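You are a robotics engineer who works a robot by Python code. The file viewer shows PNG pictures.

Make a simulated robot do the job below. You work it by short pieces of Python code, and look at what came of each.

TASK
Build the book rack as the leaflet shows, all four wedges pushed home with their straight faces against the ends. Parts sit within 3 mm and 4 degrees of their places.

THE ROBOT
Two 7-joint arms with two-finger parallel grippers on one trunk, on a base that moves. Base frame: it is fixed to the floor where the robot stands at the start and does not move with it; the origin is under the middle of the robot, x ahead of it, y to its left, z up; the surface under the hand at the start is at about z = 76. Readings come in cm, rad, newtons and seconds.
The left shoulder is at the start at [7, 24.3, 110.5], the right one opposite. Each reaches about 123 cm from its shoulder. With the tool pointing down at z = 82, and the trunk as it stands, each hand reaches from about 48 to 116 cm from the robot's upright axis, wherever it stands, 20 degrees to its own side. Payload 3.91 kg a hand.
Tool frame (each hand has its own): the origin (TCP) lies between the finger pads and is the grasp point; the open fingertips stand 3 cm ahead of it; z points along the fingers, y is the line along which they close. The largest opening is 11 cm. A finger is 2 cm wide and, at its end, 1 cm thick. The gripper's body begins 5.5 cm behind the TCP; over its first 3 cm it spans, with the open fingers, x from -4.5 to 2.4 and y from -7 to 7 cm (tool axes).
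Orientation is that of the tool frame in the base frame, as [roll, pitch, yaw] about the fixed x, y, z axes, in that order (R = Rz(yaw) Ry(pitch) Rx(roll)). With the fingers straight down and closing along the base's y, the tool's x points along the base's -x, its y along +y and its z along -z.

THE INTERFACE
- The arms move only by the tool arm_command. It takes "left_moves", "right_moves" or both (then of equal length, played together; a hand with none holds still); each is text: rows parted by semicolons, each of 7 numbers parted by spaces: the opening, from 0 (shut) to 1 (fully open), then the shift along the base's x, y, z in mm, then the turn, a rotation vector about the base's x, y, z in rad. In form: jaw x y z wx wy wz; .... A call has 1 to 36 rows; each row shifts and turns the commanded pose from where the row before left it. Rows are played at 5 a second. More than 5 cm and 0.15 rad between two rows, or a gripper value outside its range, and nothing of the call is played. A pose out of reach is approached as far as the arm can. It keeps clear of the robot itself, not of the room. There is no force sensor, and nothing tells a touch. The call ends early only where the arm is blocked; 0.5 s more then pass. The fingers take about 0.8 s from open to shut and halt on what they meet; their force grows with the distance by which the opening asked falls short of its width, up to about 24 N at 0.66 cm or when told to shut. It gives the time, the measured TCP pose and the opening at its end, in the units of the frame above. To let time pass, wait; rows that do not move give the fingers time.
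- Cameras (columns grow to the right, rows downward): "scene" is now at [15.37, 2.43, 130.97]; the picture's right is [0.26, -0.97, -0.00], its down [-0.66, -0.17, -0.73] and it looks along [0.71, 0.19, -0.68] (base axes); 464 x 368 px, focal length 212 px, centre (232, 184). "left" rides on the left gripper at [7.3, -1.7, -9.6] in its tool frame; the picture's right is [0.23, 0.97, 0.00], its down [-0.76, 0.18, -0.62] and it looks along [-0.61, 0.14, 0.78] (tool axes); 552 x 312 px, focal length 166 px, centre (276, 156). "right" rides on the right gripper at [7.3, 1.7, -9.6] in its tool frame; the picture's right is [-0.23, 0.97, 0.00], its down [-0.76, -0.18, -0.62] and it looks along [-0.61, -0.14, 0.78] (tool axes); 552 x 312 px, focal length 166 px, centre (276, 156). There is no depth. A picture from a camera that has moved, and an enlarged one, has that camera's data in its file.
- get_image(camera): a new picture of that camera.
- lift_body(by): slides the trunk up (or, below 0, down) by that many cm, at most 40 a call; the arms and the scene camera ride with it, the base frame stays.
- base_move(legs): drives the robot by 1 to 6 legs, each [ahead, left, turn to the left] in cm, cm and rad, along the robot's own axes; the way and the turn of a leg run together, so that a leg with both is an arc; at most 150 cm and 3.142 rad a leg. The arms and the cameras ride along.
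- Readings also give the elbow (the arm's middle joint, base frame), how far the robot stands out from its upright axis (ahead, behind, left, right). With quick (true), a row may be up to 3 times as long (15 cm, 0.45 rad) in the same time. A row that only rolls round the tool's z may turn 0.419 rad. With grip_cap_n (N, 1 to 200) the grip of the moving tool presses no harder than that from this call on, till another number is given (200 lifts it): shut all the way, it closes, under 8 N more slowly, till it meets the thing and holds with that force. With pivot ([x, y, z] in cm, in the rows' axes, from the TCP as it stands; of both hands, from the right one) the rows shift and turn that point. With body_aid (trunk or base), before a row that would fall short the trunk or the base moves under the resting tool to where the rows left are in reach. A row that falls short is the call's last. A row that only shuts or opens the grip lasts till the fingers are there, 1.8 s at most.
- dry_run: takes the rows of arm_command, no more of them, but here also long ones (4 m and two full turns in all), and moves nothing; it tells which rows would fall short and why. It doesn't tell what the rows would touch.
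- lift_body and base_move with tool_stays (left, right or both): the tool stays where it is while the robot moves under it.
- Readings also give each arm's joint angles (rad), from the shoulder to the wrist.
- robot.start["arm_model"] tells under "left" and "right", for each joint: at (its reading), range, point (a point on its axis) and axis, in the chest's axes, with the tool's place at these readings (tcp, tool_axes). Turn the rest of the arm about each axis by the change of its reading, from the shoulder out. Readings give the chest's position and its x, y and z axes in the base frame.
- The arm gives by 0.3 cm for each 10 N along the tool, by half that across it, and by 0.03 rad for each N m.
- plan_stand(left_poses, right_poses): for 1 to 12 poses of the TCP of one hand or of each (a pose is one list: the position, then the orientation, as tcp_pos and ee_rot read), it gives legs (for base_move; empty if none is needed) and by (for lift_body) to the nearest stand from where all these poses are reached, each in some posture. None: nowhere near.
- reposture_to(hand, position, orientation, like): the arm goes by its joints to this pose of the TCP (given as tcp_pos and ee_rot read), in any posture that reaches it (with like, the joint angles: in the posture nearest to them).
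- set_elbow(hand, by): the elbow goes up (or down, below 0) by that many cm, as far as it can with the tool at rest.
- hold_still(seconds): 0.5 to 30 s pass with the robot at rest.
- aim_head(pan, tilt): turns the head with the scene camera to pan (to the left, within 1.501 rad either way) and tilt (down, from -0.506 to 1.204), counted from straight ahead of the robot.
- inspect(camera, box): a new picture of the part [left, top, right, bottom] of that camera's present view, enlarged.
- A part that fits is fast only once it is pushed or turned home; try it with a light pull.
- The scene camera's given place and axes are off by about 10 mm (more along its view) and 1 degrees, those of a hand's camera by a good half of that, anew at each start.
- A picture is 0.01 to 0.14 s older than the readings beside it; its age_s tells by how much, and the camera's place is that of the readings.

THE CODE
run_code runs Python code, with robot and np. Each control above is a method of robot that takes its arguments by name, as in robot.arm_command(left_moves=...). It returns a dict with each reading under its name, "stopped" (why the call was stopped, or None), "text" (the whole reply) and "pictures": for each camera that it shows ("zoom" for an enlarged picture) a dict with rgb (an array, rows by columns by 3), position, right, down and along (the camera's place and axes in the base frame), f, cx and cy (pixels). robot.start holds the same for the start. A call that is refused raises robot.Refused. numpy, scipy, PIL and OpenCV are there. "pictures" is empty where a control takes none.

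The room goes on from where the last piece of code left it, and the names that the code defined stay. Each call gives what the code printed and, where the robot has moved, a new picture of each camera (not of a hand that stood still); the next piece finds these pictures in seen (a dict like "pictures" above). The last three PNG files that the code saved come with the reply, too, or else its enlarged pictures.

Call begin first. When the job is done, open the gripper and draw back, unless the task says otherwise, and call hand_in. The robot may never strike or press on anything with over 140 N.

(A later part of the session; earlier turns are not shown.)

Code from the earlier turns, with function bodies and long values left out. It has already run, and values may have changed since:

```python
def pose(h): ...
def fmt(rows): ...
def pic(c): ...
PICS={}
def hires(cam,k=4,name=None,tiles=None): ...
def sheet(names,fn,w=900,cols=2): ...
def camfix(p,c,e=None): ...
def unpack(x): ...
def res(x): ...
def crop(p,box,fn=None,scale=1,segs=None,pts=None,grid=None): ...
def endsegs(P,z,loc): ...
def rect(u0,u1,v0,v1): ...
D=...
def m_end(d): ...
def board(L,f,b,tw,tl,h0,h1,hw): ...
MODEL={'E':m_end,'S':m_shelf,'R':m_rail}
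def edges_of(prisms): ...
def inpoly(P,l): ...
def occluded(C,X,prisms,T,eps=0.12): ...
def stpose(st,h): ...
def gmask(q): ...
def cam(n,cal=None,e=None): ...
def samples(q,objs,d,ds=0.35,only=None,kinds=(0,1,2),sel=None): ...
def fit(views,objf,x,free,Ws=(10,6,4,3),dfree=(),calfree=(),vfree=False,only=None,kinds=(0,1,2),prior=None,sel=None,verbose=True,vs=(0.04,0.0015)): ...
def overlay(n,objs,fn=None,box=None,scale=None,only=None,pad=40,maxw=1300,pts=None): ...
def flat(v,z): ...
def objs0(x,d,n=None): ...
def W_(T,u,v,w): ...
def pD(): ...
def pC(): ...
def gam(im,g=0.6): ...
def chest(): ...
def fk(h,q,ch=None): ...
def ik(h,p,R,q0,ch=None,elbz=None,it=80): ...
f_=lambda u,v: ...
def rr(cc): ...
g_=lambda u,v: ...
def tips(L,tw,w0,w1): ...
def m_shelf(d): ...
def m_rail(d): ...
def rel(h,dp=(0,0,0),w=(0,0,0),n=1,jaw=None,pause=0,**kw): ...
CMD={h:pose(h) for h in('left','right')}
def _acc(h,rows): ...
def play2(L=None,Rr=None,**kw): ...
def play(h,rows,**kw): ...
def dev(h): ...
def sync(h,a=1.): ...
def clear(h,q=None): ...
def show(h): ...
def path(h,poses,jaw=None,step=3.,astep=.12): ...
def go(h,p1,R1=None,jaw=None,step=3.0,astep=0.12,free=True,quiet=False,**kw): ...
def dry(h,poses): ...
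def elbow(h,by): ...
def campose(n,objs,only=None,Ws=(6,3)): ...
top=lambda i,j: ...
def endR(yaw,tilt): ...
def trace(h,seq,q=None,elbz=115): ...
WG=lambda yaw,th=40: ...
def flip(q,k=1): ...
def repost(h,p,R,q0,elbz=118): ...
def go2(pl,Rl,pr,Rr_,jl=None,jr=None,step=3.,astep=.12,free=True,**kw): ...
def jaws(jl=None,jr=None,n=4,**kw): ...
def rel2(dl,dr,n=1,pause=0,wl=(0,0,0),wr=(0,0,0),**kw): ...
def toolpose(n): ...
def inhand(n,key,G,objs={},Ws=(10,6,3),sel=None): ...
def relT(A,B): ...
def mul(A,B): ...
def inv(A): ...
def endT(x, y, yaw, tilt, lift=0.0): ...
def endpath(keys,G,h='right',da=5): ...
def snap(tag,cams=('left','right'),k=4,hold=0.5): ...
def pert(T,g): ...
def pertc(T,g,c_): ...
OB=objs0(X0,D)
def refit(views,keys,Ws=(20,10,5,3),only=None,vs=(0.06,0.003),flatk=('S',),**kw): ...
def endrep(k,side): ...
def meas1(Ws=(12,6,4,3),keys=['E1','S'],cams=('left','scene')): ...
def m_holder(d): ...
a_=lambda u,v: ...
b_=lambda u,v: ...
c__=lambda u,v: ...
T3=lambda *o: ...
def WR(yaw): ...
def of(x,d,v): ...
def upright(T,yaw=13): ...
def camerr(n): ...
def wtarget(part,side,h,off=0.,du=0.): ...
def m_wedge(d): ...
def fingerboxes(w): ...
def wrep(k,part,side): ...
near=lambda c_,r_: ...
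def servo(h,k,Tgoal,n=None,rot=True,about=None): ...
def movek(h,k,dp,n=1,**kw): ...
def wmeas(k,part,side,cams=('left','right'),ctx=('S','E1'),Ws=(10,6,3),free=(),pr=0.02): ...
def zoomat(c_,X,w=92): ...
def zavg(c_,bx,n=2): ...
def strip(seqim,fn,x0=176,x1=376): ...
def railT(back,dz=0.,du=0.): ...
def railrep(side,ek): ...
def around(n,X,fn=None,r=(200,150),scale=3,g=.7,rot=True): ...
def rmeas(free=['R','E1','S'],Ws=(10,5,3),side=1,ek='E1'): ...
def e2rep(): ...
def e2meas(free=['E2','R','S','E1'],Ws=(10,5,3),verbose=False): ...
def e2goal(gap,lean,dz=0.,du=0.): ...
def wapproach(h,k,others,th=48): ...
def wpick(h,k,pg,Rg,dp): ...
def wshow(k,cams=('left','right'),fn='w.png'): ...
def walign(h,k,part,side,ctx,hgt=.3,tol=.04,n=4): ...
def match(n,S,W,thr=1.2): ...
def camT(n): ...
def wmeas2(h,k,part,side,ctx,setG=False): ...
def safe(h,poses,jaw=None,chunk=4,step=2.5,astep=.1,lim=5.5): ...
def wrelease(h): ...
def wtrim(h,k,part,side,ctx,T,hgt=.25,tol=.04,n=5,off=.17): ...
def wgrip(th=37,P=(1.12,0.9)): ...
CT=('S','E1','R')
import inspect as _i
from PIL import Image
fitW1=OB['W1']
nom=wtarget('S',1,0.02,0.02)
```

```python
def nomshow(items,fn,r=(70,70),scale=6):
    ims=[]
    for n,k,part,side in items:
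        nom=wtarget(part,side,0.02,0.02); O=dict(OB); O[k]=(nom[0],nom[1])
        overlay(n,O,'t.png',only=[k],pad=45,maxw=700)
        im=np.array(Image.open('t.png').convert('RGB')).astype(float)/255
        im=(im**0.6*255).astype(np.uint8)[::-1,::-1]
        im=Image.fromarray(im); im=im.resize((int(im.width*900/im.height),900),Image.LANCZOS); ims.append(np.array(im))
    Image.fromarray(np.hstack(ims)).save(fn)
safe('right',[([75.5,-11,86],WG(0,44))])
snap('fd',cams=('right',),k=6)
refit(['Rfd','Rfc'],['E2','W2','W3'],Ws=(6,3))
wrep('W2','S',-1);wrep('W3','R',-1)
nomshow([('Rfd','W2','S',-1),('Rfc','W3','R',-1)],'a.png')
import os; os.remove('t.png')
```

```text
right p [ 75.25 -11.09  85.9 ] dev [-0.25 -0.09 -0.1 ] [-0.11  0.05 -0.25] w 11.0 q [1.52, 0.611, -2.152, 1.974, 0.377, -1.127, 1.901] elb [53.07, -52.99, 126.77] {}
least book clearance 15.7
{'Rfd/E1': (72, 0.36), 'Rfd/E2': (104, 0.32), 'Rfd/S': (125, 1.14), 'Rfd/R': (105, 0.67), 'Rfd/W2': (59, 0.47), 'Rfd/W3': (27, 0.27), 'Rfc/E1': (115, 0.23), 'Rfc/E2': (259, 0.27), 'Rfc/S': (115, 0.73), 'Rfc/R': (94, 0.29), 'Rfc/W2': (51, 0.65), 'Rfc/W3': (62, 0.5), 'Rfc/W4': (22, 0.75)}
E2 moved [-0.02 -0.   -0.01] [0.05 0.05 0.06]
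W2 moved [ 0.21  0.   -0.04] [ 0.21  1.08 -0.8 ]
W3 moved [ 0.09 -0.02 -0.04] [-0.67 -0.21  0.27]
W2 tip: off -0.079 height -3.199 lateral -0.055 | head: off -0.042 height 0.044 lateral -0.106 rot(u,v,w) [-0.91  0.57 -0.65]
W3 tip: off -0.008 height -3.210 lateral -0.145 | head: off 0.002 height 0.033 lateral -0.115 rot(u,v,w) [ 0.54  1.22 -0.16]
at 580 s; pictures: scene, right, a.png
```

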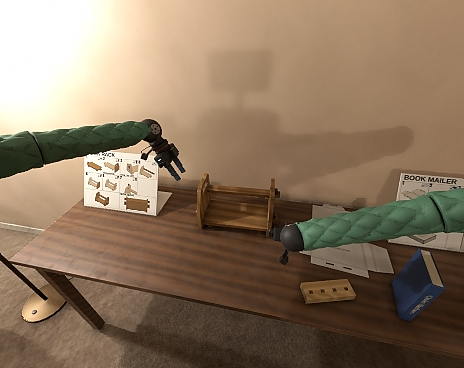

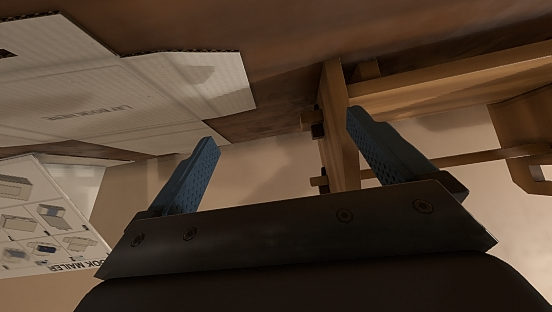

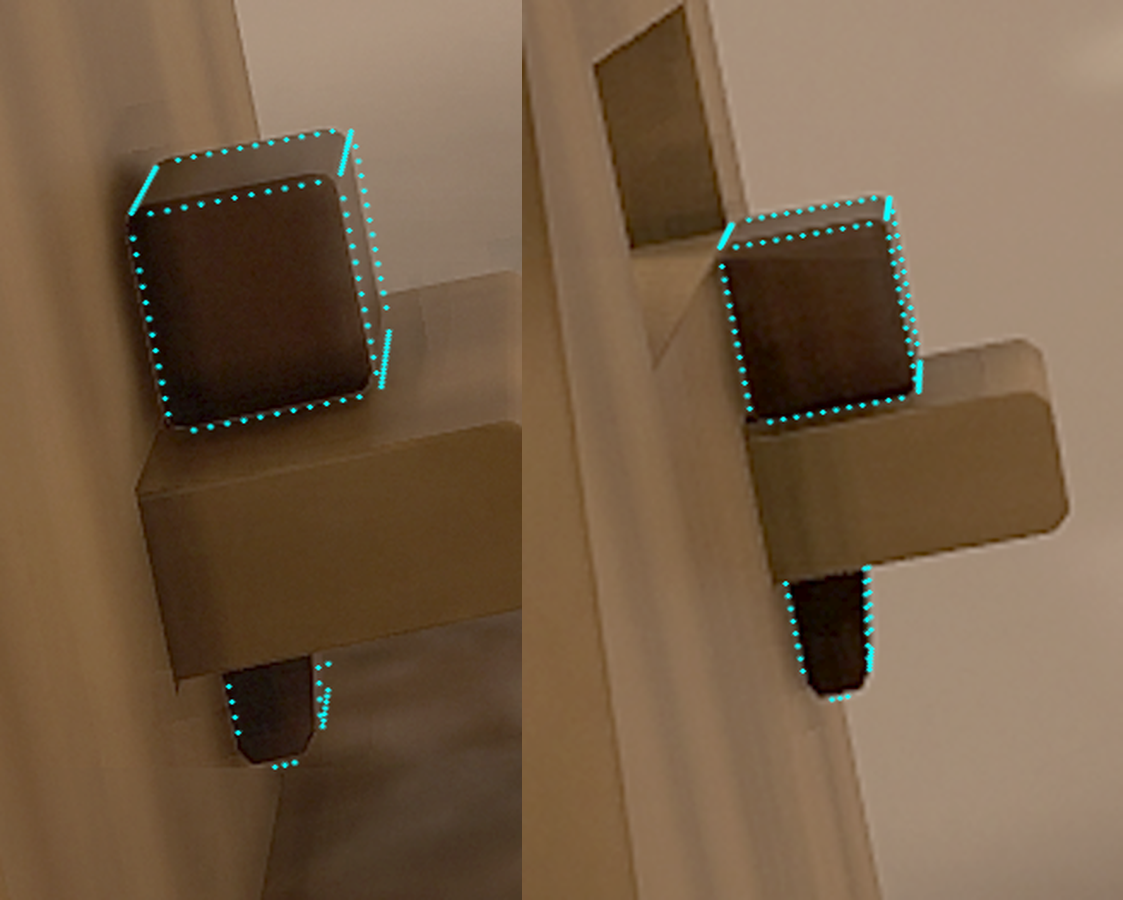

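```python
safe('right',[([70,-12,100],WG(0,35)),([62,-22,112],WG(0,15))],jaw=1.0)
go('left',[70,40,112],WG(-60,10),jaw=1.0)
robot.hold_still(seconds=2)
p0=robot.start['pictures']['scene']; p1=robot.get_image(camera='scene')['pictures']['scene']
import cv2
def topv(p,z=76.02,s=6):
    xs=np.arange(112,35,-1/s); ys=np.arange(95,-90,-1/s)
    X,Y=np.meshgrid(xs,ys,indexing='ij'); P=np.stack([X,Y,np.full_like(X,z)],-1)-np.array(p['position'])
    d=P@np.array(p['along']); u=p['cx']+p['f']*(P@np.array(p['right']))/d; v=p['cy']+p['f']*(P@np.array(p['down']))/d
    return cv2.remap(p['rgb'],(u-.5).astype(np.float32),(v-.5).astype(np.float32),cv2.INTER_CUBIC)
a=topv(p0);b=topv(p1)
for im in (a,b):
    for y in range(-90,96,10): cv2.line(im,(int((95-y)*6),0),(int((95-y)*6),im.shape[0]),(0,255,255),1)
    for x in range(40,112,10): cv2.line(im,(0,int((112-x)*6)),(im.shape[1],int((112-x)*6)),(0,255,255),1)
Image.fromarray(np.vstack([a,b])).save('a.png')
r=robot.inspect(camera='scene',box=[180,160,296,250])
im=Image.fromarray(r['pictures']['zoom']['rgb']); im=im.resize((im.width*2,im.height*2),Image.LANCZOS); im.save('b.png')
```

```text
right p [ 62.04 -22.01 111.98] dev [ 0.04 -0.01 -0.02] [ 0.31 -0.07  0.17] w 11.0 q [1.963, 0.984, -2.032, 2.311, 1.374, -1.255, 1.34] elb [38.02, -67.52, 142.22] {}
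least book clearance 21.3
left p [ 69.97  40.03 112.22] dev [-0.03  0.03  0.22] [ 0.16 -0.34  0.1 ] w 10.99 q [1.756, 1.23, -1.777, 1.99, 1.653, -1.344, -0.3] elb [27.93, 73.84, 134.15] {}
at 589 s; pictures: scene, right, left, a.png, b.png
```

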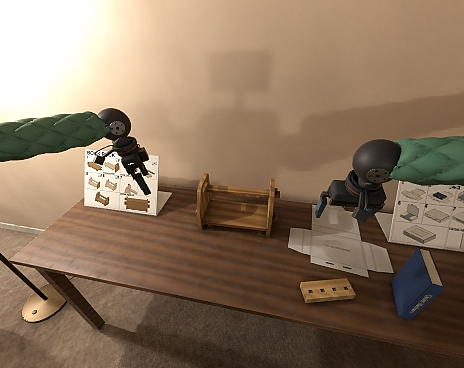

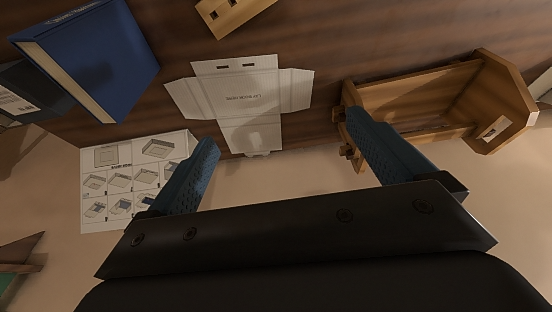

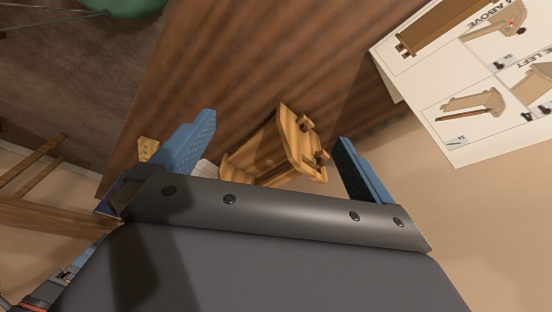

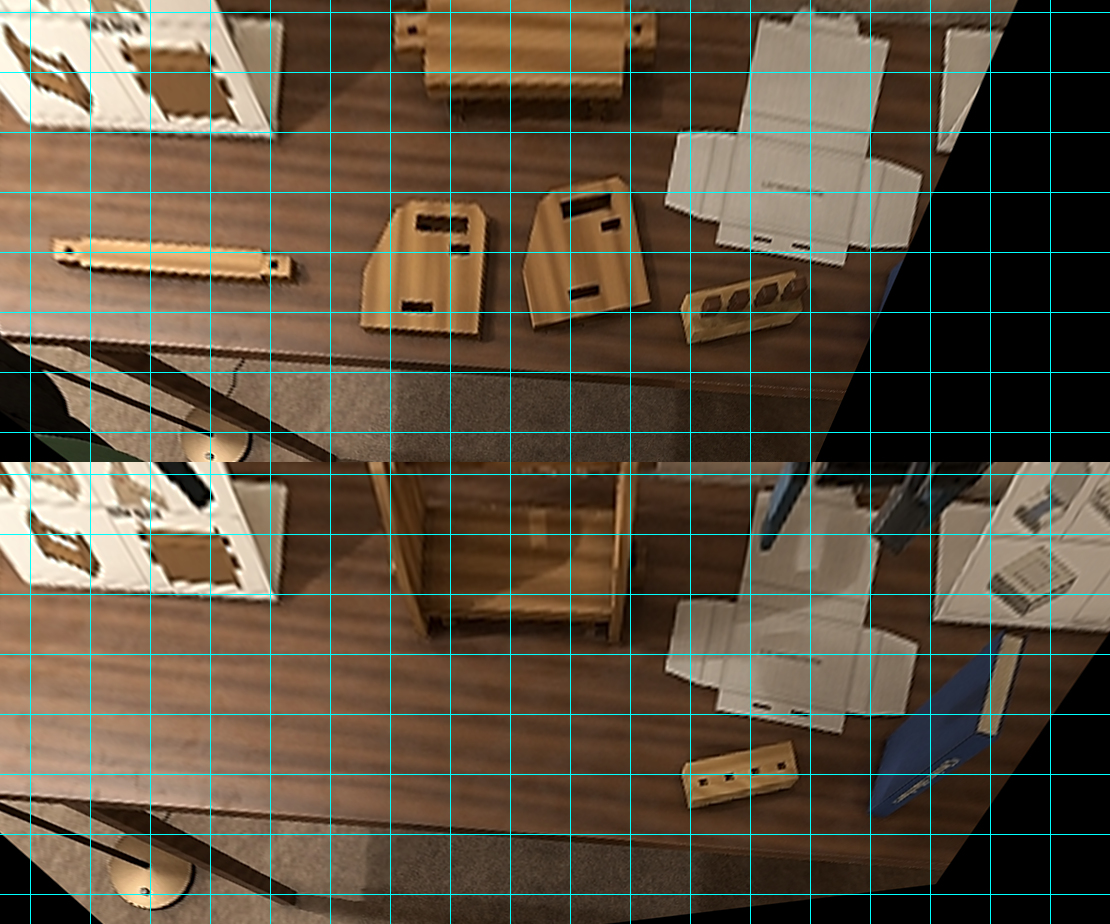

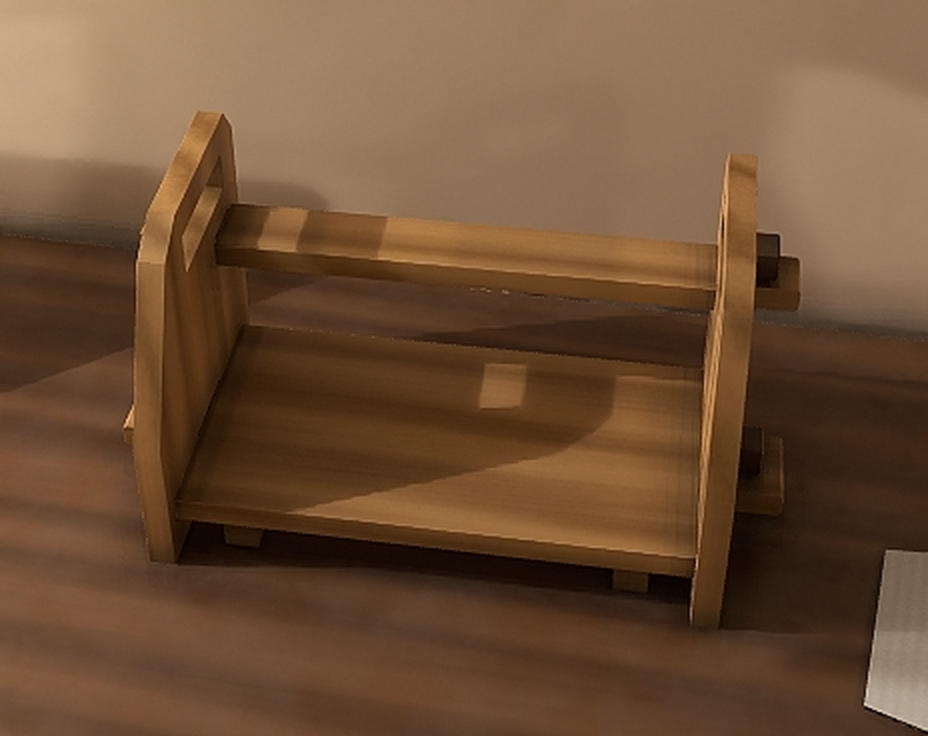

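```python
def isposed(v):
    return isinstance(v,dict) and 'S' in v
for k,v in list(globals().items()):
    try:
        if isposed(v): print(k,type(v['S']), (np.round(v['S'][0],2), np.round(np.degrees(np.arctan2(v['S'][1][1,0],v['S'][1][0,0])),2)) if isinstance(v['S'],(tuple,list)) and np.shape(v['S'][0])==(3,) else '')
        elif isinstance(v,tuple) and len(v)==2 and np.shape(v[0])==(3,) and np.shape(v[1])==(3,3) and 90<v[0][0]<105 and 5<v[0][1]<18: print('T',k,np.round(v[0],2),np.round(np.degrees(np.arctan2(v[1][1,0],v[1][0,0])),2))
    except Exception as e: pass
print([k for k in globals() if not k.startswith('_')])
```

```text
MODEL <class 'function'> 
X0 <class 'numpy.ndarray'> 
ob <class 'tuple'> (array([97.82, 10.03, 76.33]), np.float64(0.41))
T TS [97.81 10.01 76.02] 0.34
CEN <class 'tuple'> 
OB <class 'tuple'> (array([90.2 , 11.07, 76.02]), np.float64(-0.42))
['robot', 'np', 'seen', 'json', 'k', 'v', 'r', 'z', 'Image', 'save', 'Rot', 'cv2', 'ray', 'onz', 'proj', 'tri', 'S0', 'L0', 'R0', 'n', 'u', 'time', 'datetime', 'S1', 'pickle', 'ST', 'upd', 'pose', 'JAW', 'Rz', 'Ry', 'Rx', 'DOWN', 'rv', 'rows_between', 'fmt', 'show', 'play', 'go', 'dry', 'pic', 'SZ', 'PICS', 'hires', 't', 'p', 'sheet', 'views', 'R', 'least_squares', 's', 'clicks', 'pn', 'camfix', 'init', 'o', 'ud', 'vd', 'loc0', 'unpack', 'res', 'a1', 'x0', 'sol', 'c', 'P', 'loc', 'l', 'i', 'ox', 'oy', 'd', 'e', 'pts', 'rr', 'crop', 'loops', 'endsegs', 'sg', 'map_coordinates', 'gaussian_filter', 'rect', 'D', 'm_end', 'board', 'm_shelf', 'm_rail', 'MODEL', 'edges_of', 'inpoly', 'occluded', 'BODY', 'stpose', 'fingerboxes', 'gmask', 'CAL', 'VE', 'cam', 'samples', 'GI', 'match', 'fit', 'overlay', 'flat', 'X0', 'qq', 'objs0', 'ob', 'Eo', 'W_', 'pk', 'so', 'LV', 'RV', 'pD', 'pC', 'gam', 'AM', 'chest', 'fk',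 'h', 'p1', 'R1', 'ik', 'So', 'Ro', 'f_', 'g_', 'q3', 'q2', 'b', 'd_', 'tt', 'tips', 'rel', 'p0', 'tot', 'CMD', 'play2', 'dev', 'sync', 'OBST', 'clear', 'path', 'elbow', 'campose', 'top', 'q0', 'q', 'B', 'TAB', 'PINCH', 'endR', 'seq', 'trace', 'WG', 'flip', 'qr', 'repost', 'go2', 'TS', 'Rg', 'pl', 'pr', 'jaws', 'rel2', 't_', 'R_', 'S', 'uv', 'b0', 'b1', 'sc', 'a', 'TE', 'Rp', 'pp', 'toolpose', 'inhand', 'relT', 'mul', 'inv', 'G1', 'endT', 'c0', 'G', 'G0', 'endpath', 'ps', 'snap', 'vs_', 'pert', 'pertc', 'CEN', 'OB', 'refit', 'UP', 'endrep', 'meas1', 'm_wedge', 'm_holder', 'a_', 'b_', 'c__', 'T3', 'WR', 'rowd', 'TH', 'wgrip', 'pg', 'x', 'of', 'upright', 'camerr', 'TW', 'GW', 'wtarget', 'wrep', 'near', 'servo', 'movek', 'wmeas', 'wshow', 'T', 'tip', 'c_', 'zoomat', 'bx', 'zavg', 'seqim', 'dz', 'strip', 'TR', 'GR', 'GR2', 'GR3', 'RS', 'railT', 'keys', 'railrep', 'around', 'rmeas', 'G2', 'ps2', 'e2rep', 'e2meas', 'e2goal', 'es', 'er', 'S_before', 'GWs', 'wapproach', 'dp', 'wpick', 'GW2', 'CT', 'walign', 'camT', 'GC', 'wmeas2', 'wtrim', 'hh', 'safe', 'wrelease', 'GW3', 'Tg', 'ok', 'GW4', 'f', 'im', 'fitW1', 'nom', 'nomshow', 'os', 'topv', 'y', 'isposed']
at 589 s; pictures: none, as the robot has not moved
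```

```python
for k in ['S','E1','E2','R']:
    try:
        m=MODEL[k](*(D[k] if isinstance(D,dict) and k in D and False else ())) if False else None
    except Exception as e: print(e)
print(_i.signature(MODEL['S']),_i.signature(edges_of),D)
try:
    m=MODEL['S'](D); print(type(m),len(m)); print(m[0] if isinstance(m,list) else m)
except Exception as e: print('err',e)
print(dry('right',[([70,-5,102],WG(0,35)),([74,11.1,95],WG(0,40)),([76,11.1,81.2],WG(0,40)),([86,11.1,81.2],WG(0,40))]))
```

```text
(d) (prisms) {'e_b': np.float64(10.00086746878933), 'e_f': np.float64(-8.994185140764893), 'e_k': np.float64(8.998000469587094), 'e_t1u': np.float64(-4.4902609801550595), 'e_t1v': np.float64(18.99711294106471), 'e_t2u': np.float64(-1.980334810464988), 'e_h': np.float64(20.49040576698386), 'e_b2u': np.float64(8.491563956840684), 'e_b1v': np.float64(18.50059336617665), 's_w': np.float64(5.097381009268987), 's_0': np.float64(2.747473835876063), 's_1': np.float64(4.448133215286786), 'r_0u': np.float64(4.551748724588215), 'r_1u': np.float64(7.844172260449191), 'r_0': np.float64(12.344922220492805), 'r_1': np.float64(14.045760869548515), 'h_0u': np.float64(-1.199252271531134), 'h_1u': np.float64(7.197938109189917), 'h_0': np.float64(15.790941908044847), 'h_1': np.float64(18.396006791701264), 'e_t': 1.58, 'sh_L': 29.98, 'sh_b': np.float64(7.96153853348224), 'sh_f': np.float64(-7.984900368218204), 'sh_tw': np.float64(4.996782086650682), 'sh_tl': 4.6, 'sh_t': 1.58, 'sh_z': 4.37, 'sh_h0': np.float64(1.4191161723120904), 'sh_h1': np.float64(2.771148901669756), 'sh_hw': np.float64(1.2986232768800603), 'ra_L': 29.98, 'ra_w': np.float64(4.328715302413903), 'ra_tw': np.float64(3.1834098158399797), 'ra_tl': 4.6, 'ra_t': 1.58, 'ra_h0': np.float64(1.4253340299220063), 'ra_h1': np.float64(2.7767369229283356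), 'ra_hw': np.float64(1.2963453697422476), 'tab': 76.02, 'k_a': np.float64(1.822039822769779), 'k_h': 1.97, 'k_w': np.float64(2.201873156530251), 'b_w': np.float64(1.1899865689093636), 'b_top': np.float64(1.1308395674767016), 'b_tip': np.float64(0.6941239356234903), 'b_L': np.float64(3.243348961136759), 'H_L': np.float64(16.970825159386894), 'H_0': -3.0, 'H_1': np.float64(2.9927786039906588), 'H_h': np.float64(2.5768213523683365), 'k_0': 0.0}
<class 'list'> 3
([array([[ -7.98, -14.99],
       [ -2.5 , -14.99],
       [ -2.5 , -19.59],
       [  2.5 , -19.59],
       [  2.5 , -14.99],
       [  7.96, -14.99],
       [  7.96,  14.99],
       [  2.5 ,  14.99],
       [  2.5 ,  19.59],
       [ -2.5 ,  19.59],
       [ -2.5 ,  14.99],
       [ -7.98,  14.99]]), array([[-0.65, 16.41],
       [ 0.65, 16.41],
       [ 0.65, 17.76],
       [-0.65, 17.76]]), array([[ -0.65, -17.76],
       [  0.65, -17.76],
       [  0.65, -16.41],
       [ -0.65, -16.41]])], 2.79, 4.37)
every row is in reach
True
at 589 s; pictures: scene
```

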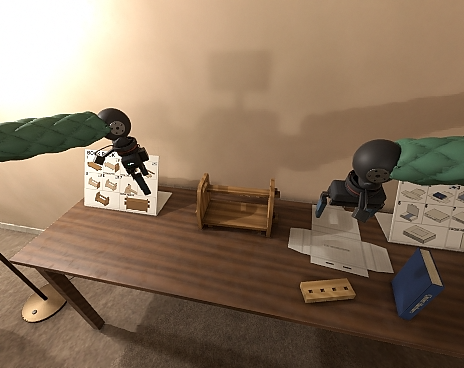

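```python
safe('right',[([68,-5,102],WG(0,35)),([73,11.1,95],WG(0,40)),([76,11.1,84],WG(0,40))],jaw=1.0)
go('right',[78.5,11.1,81.3],WG(0,40),step=1)
snap('fe',cams=('right',))
refit(['Rfe'],['S'],Ws=(10,6,3))
print(np.round(OB['S'][0],2))
r=robot.inspect(camera='left',box=[190,90,340,190])
```

```text
right p [75.8  11.07 83.88] dev [-0.2  -0.03 -0.12] [-0.03 -0.05 -0.11] w 11.0 q [1.456, 0.22, -2.068, 1.724, 0.588, -1.213, 1.923] elb [60.08, -33.02, 123.58] {}
least book clearance 23.0
right p [78.63 11.18 81.25] dev [ 0.13  0.08 -0.05] [-0.03 -0.05  0.01] w 11.0 q [1.417, 0.206, -2.07, 1.635, 0.572, -1.159, 1.892] elb [59.86, -32.35, 121.41] {}
{'Rfe/E1': (90, 0.56), 'Rfe/E2': (56, 0.45), 'Rfe/S': (83, 0.48)}
S moved [-0.05  0.07] [-0.72]
[90.16 11.14 76.02]
at 598 s; pictures: scene, right, 5823_zoom.png, 5824_zoom.png, 5825_zoom.png
```

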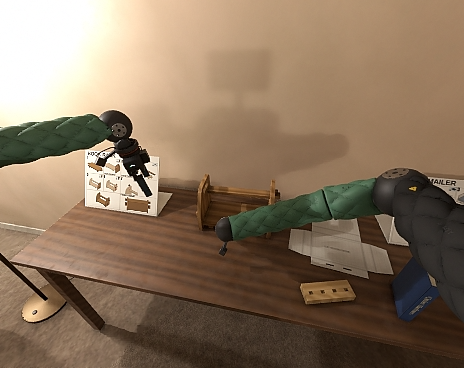

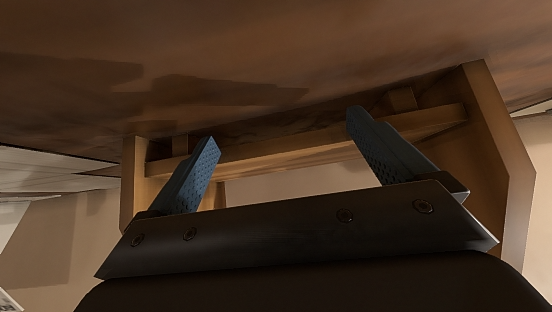

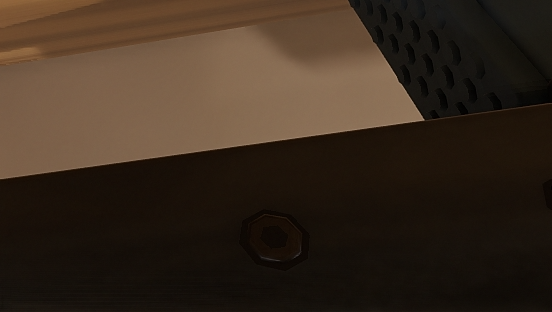

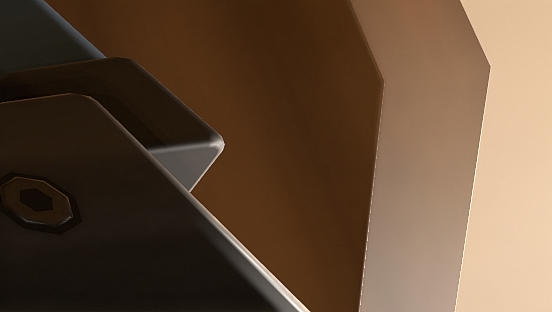

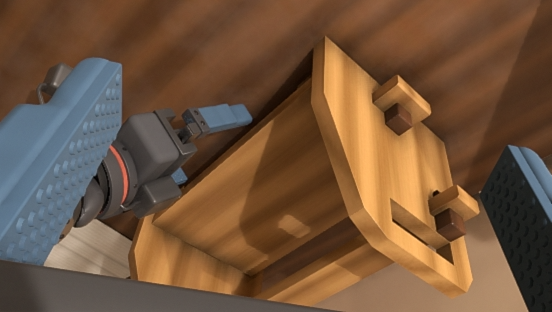

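```python
rel('right',[3,0,0],n=12)
r=robot.inspect(camera='left',box=[190,90,340,190])
```

```text
at 601 s; pictures: scene, right, 5828_zoom.png
```

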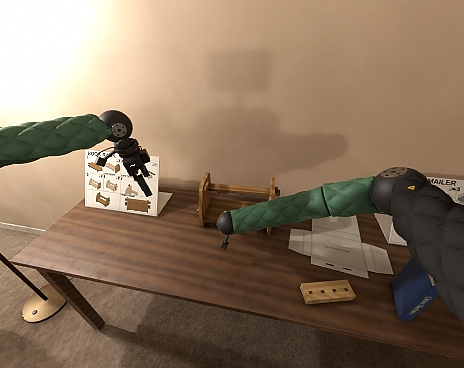

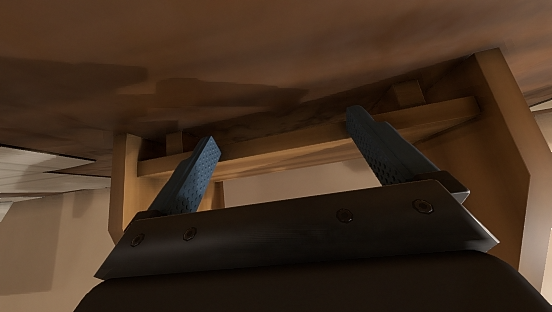

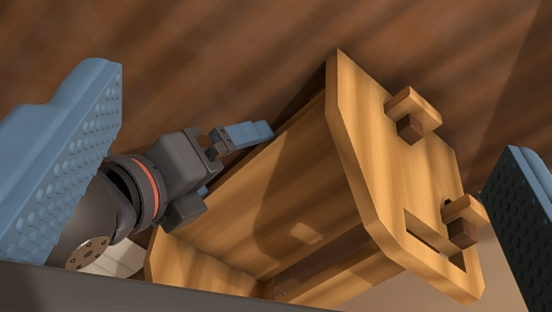

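```python
show('right') if False else None
rel('right',[4.2,0,0],n=16)
print(np.round(CMD['right'][0],2), np.round(pose('right')[0],2))
rel('right',[-3,0,0.5],n=4)
safe('right',[([78,11.1,88],WG(0,40)),([76,11.1,97],WG(0,40))])
for k in ['S','E1','E2','R','W1','W2','W3','W4']:
    OB[k]=(OB[k][0]+np.array([6.1,0,0]),OB[k][1])
snap('ff')
refit(['Rff','Lff'],['S','E1','E2','R'],Ws=(30,20,10,5,3))
overlay('Rff',OB,'a.png',only=['S','E1','E2','R'])
```

```text
[85.74 11.12 81.29] [85.6  11.17 81.25]
right p [76.02 11.09 97.  ] dev [ 0.02 -0.01  0.  ] [-0.03 -0.05  0.01] w 11.0 q [1.595, 0.276, -1.962, 1.854, 0.742, -1.299, 1.84] elb [60.01, -35.52, 130.87] {}
least book clearance 24.4
{'Rff/E1': (120, 0.24), 'Rff/E2': (273, 0.24), 'Rff/S': (142, 0.56), 'Rff/R': (70, 0.25), 'Rff/W3': (22, 1.0), 'Lff/E1': (286, 0.24), 'Lff/E2': (38, 0.11), 'Lff/S': (162, 0.4), 'Lff/R': (37, 1.36), 'Lff/H': (17, 2.55), 'Lff/W1': (37, 0.63), 'Lff/W4': (37, 0.5)}
S moved [0.22 0.05] [1.06]
E1 moved [-0.15  0.13  0.09] [ 0.12 -0.06  0.4 ]
E2 moved [ 0.32  0.07 -0.03] [ 0.2  -0.02  0.71]
R moved [ 3.14 -1.59 -1.44] [ 1.13 14.93  6.97]
at 609 s; pictures: scene, right, a.png
```

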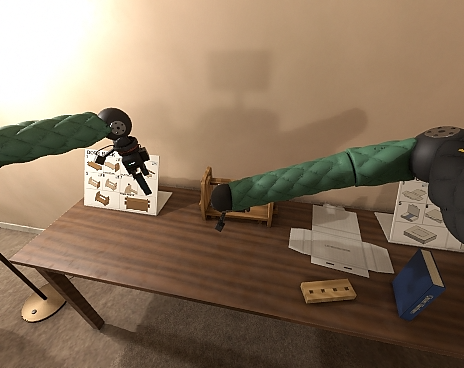

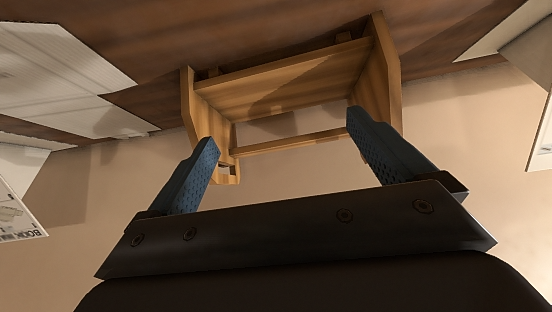

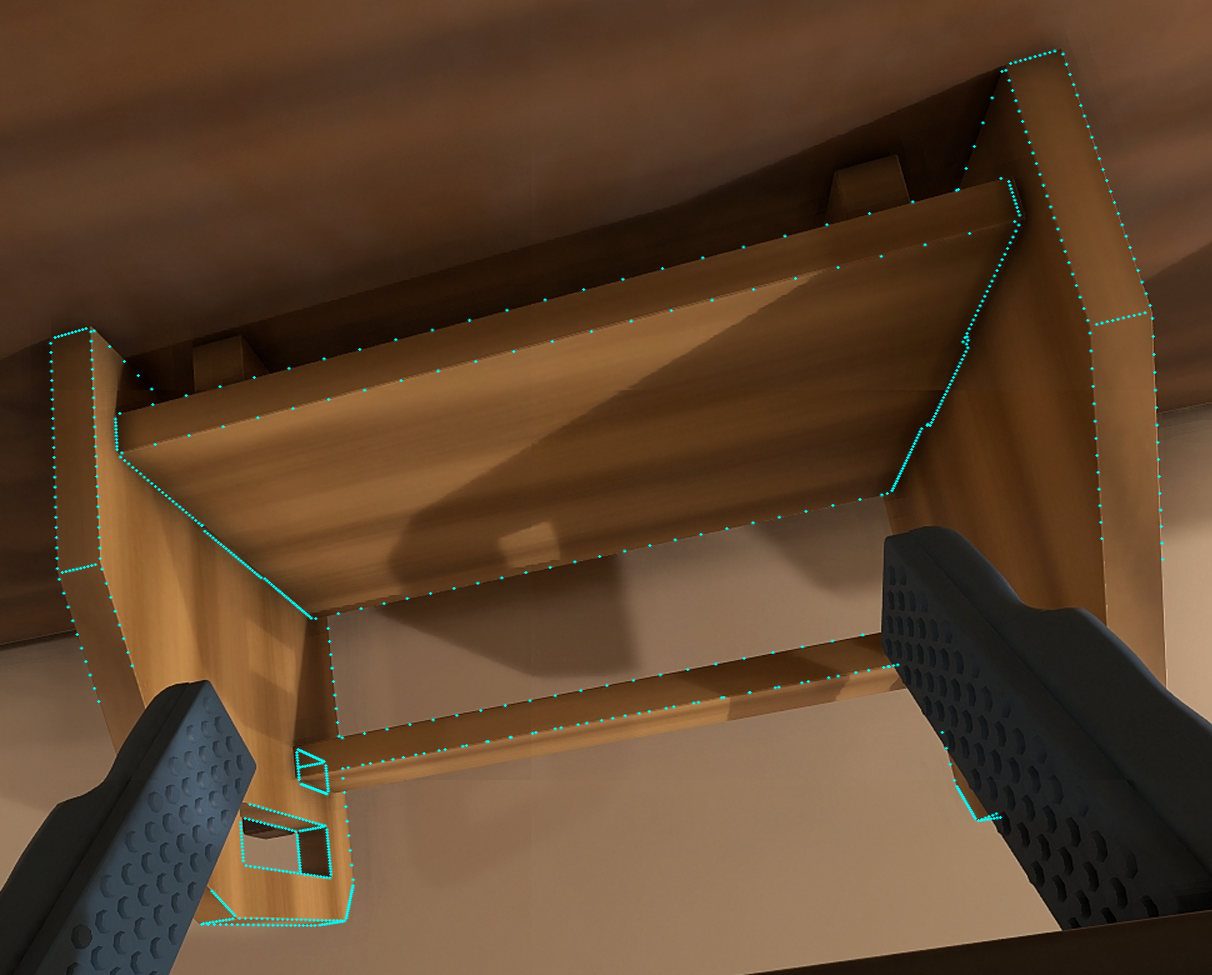

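```python
Sp,SR=OB['S']
OB['R']=(Sp+SR@np.array([6.2,0,13.18]),SR.copy())
for k,part,side in [('W1','S',1),('W2','S',-1),('W3','R',-1),('W4','R',1)]:
    nom=wtarget(part,side,0.02,0.02); OB[k]=(nom[0],nom[1])
safe('right',[([81,-10,94],WG(0,42))])
snap('fg',cams=('right',),k=6)
safe('right',[([81.5,-11,86],WG(0,44))])
snap('fh',cams=('right',),k=6)
refit(['Rff','Rfg','Rfh','Lff'],['S','E1','E2','R'],Ws=(6,3))
for k,part,side in [('W1','S',1),('W2','S',-1),('W3','R',-1),('W4','R',1)]:
    nom=wtarget(part,side,0.02,0.02); OB[k]=(nom[0],nom[1])
refit(['Rfg','Rfh'],['W2','W3'],Ws=(6,3))
e2rep(); wrep('W2','S',-1);wrep('W3','R',-1)
nomshow([('Rfh','W2','S',-1),('Rfg','W3','R',-1)],'a.png'); os.remove('t.png')
safe('right',[([78,-9,98],WG(0,42))])
```

```text
right p [ 80.97 -10.15  93.94] dev [-0.03 -0.15 -0.06] [ 0.03  0.   -0.07] w 11.0 q [1.613, 0.616, -2.065, 1.923, 0.599, -1.082, 1.726] elb [52.94, -53.22, 131.0] {}
least book clearance 21.3
right p [ 81.59 -11.11  85.88] dev [ 0.09 -0.11 -0.12] [ 0.07 -0.06 -0.14] w 11.0 q [1.506, 0.597, -2.091, 1.843, 0.442, -1.04, 1.799] elb [53.46, -52.09, 125.42] {}
least book clearance 15.5
{'Rff/E1': (121, 0.27), 'Rff/E2': (261, 0.29), 'Rff/S': (142, 0.35), 'Rff/R': (75, 0.57), 'Rff/W3': (24, 1.15), 'Rfg/E1': (43, 0.51), 'Rfg/E2': (256, 0.29), 'Rfg/S': (77, 0.44), 'Rfg/R': (86, 0.44), 'Rfg/W2': (43, 0.7), 'Rfg/W3': (51, 0.97), 'Rfg/W4': (16, 0.47), 'Rfh/E1': (51, 0.46), 'Rfh/E2': (101, 0.57), 'Rfh/S': (128, 0.43), 'Rfh/R': (117, 0.81), 'Rfh/W2': (58, 0.56), 'Rfh/W3': (27, 0.47), 'Lff/E1': (286, 0.24), 'Lff/E2': (35, 0.23), 'Lff/S': (161, 0.42), 'Lff/R': (27, 0.44), 'Lff/H': (18, 2.42), 'Lff/W1': (37, 0.69), 'Lff/W4': (29, 0.82)}
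S moved [-0.01 -0.01] [-0.08]
E1 moved [0.01 0.01 0.01] [0.03 0.03 0.02]
E2 moved [-0.02 -0.   -0.05] [-0.14 -0.09 -0.12]
R moved [-0.14 -0.    0.02] [ 0.11 -1.16  0.23]
{'Rfg/E1': (110, 2.14), 'Rfg/E2': (257, 0.64), 'Rfg/S': (135, 0.56), 'Rfg/R': (101, 0.6), 'Rfg/W2': (51, 0.7), 'Rfg/W3': (62, 0.59), 'Rfg/W4': (23, 1.01), 'Rfh/E1': (54, 0.63), 'Rfh/E2': (101, 0.55), 'Rfh/S': (126, 0.56), 'Rfh/R': (118, 0.83), 'Rfh/W2': (56, 0.76), 'Rfh/W3': (28, 0.3)}
W2 moved [ 0.05  0.01 -0.  ] [1.   0.81 0.36]
W3 moved [-0.01  0.01 -0.02] [0.15 1.33 0.53]
shelf tip vs slot in E2: du 0.013 dz 0.011 gap -4.802 E2 rot [ 0.12 -0.01  0.24]
rail tip vs slot in E2: du -0.010 dz -0.003 gap to inner face -4.793 rot [-0.01 -1.15  0.08]
W2 tip: off -0.063 height -3.207 lateral 0.016 | head: off -0.007 height 0.035 lateral -0.030 rot(u,v,w) [-0.81  0.36 -1.  ]
W3 tip: off -0.001 height -3.235 lateral 0.114 | head: off 0.008 height 0.007 lateral 0.038 rot(u,v,w) [-1.33  0.53 -0.16]
right p [77.78 -8.94 98.11] dev [-0.22  0.06  0.11] [-0.19 -0.17  0.14] w 11.0 q [1.658, 0.63, -2.046, 2.018, 0.628, -1.159, 1.74] elb [52.5, -53.32, 132.9] {}
least book clearance 21.0
at 618 s; pictures: scene, right, a.png
```

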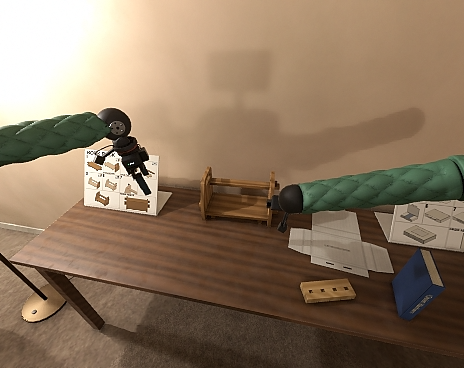

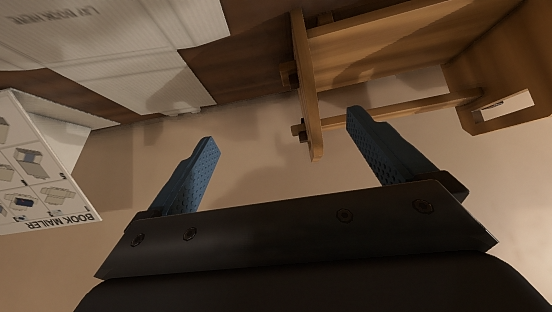

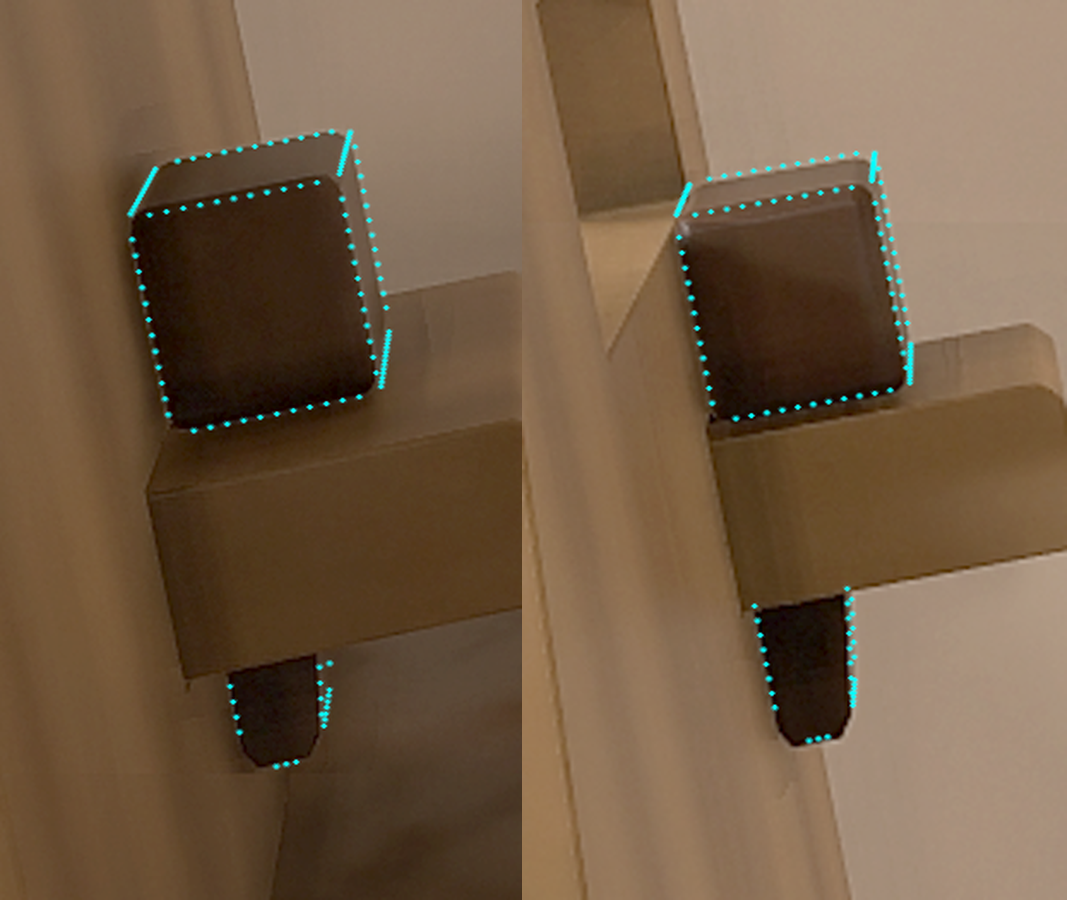

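```python
go('left',[93,38,108],WG(-90,22))
safe('right',[([76,11,98],WG(0,42)),([80,32,94],WG(0,44))])
snap('fi',k=6)
safe('right',[([81,33,86],WG(0,44))])
snap('fj',cams=('right',),k=6)
refit(['Rff','Rfg','Rfi','Rfj','Lfi'],['S','E1','E2','R'],Ws=(6,3))
for k,part,side in [('W1','S',1),('W2','S',-1),('W3','R',-1),('W4','R',1)]:
    nom=wtarget(part,side,0.02,0.02); OB[k]=(nom[0],nom[1])
refit(['Rfi','Rfj','Lfi'],['W1','W4'],Ws=(6,3))
endrep('E1',1); railrep(1,'E1'); e2rep(); wrep('W1','S',1);wrep('W4','R',1)
nomshow([('Rfj','W1','S',1),('Rfi','W4','R',1)],'a.png'); os.remove('t.png')
print(np.round(OB['S'][0],2))
```

```text
left p [ 93.16  37.85 108.09] dev [ 0.16 -0.15  0.09] [-0.06  0.4   0.02] w 10.99 q [1.506, 0.857, -1.541, 1.297, 1.887, -1.377, -1.173] elb [45.3, 62.79, 128.55] {}
right p [80.03 32.17 94.01] dev [0.03 0.17 0.01] [ 0.07  0.46 -0.2 ] w 11.0 q [1.497, -0.099, -1.906, 1.417, 0.738, -1.306, 1.791] elb [60.25, -15.78, 125.4] {}
least book clearance 26.3
right p [80.96 32.89 85.94] dev [-0.04 -0.11 -0.06] [ 0.11 -0.   -0.1 ] w 11.0 q [1.398, -0.147, -1.962, 1.288, 0.661, -1.23, 1.806] elb [58.89, -13.12, 120.05] {}
least book clearance 33.7
{'Rff/E1': (122, 0.38), 'Rff/E2': (262, 0.24), 'Rff/S': (142, 0.72), 'Rff/R': (76, 0.23), 'Rff/W3': (23, 0.94), 'Rfg/E1': (111, 0.3), 'Rfg/E2': (256, 0.39), 'Rfg/S': (134, 0.41), 'Rfg/R': (111, 0.57), 'Rfg/W2': (51, 0.77), 'Rfg/W3': (62, 0.7), 'Rfg/W4': (23, 0.97), 'Rfi/E1': (200, 0.53), 'Rfi/E2': (271, 0.41), 'Rfi/S': (153, 0.65), 'Rfi/R': (87, 0.97), 'Rfi/W1': (34, 1.34), 'Rfi/W3': (23, 0.53), 'Rfi/W4': (49, 1.71), 'Rfj/E1': (103, 0.56), 'Rfj/E2': (186, 0.6), 'Rfj/S': (130, 0.5), 'Rfj/R': (74, 1.08), 'Rfj/W1': (39, 0.93), 'Rfj/W4': (17, 0.5), 'Lfi/E1': (309, 0.38), 'Lfi/E2': (183, 0.23), 'Lfi/S': (126, 0.36), 'Lfi/R':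 (129, 0.4), 'Lfi/W1': (39, 1.22), 'Lfi/W3': (24, 1.12), 'Lfi/W4': (46, 1.2)}
S moved [-0.04  0.02] [0.27]
E1 moved [ 0.   -0.04 -0.04] [-0.08  0.11  0.17]
E2 moved [ 0.04 -0.    0.02] [0.1  0.12 0.14]
R moved [-0.    0.04 -0.04] [0.06 0.98 0.03]
{'Rfi/E1': (267, 0.38), 'Rfi/E2': (262, 0.32), 'Rfi/S': (160, 1.47), 'Rfi/R': (102, 0.6), 'Rfi/W1': (49, 0.68), 'Rfi/W3': (23, 1.32), 'Rfi/W4': (58, 0.54), 'Rfj/E1': (108, 0.78), 'Rfj/E2': (184, 0.42), 'Rfj/S': (145, 1.03), 'Rfj/R': (78, 0.69), 'Rfj/W1': (57, 1.18), 'Rfj/W4': (21, 0.36), 'Lfi/E1': (306, 0.38), 'Lfi/E2': (182, 0.23), 'Lfi/S': (127, 0.35), 'Lfi/R': (130, 0.4), 'Lfi/W1': (48, 0.45), 'Lfi/W3': (24, 1.42), 'Lfi/W4': (46, 1.26)}
W1 moved [-0.06  0.07  0.11] [-1.33  0.22  0.2 ]
W4 moved [-0.07  0.06  0.04] [ 0.11 -1.48 -0.9 ]
E1 slot centre at inner face: du -0.078  gap to shoulder 0.086 dz 0.091 rot [ 0.12 -0.02  0.06]
rail tip vs slot in E1: du -0.034 dz -0.077 gap to inner face -4.725 rot [ 0.05 -0.16  0.01]
shelf tip vs slot in E2: du 0.029 dz -0.002 gap -4.789 E2 rot [0.22 0.1  0.11]
rail tip vs slot in E2: du -0.059 dz -0.060 gap to inner face -4.766 rot [-0.05 -0.28 -0.04]
W1 tip: off -0.001 height -3.094 lateral -0.076 | head: off 0.074 height 0.148 lateral -0.064 rot(u,v,w) [ 0.22  0.2  -1.33]
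W4 tip: off 0.082 height -3.180 lateral 0.028 | head: off 0.077 height 0.062 lateral -0.056 rot(u,v,w) [-1.48 -0.89  0.1 ]
[96.43 11.2  76.02]
at 630 s; pictures: scene, right, left, a.png
```

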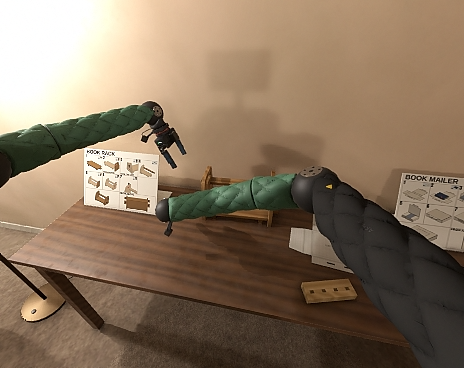

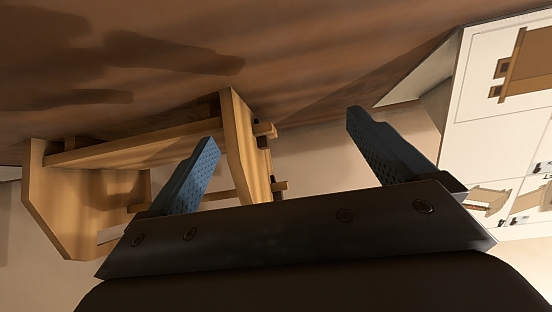

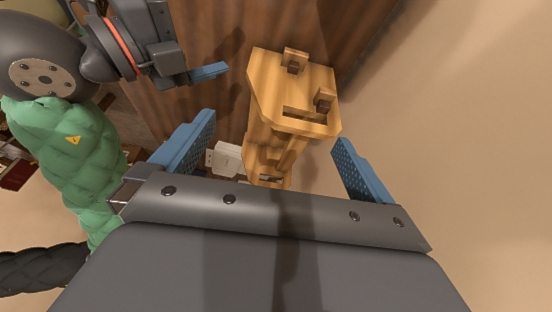

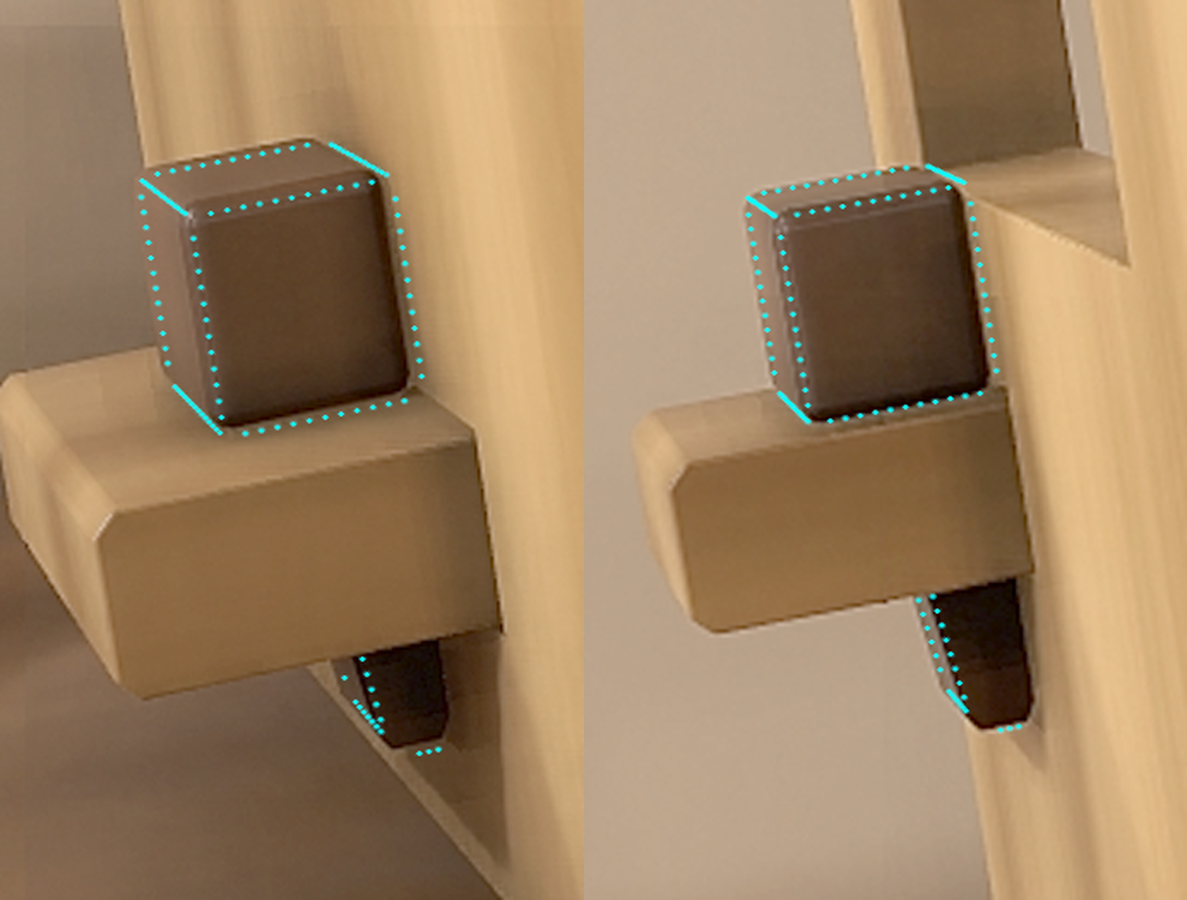

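```python
go('right',[81.72,32.97,85.47],WG(0,44),step=1)
snap('fk',cams=('right',),k=6)
print([k for k in PICS.keys()][-16:])
refit(['Rfk'],['W1'],Ws=(10,6,3))
wrep('W1','S',1)
nom=wtarget('S',1,0.02,0.02); O=dict(OB); O['W1']=(nom[0],nom[1])
around('Rfk',nom[0]+np.array([0,0.8,-0.5]),'a.png',r=(120,120),scale=4)
```

```text
right p [81.76 33.09 85.51] dev [0.04 0.12 0.04] [ 0.19 -0.   -0.08] w 11.0 q [1.389, -0.152, -1.962, 1.262, 0.66, -1.215, 1.794] elb [58.65, -12.67, 119.78] {}
['Sb', 'Lw', 'Lfa', 'Rfa', 'Rfb', 'Rfc', 'Rfd', 'Rfe', 'Lff', 'Rff', 'Rfg', 'Rfh', 'Lfi', 'Rfi', 'Rfj', 'Rfk']
{'Rfk/E1': (105, 0.75), 'Rfk/E2': (190, 0.45), 'Rfk/S': (154, 1.29), 'Rfk/R': (63, 0.59), 'Rfk/W1': (60, 0.51), 'Rfk/W4': (21, 0.49)}
W1 moved [ 0.17 -0.05 -0.02] [ 1.95  0.58 -1.99]
W1 tip: off 0.089 height -3.142 lateral 0.017 | head: off 0.052 height 0.101 lateral 0.063 rot(u,v,w) [ 0.82 -1.77  0.63]
at 631 s; pictures: scene, right, a.png
```

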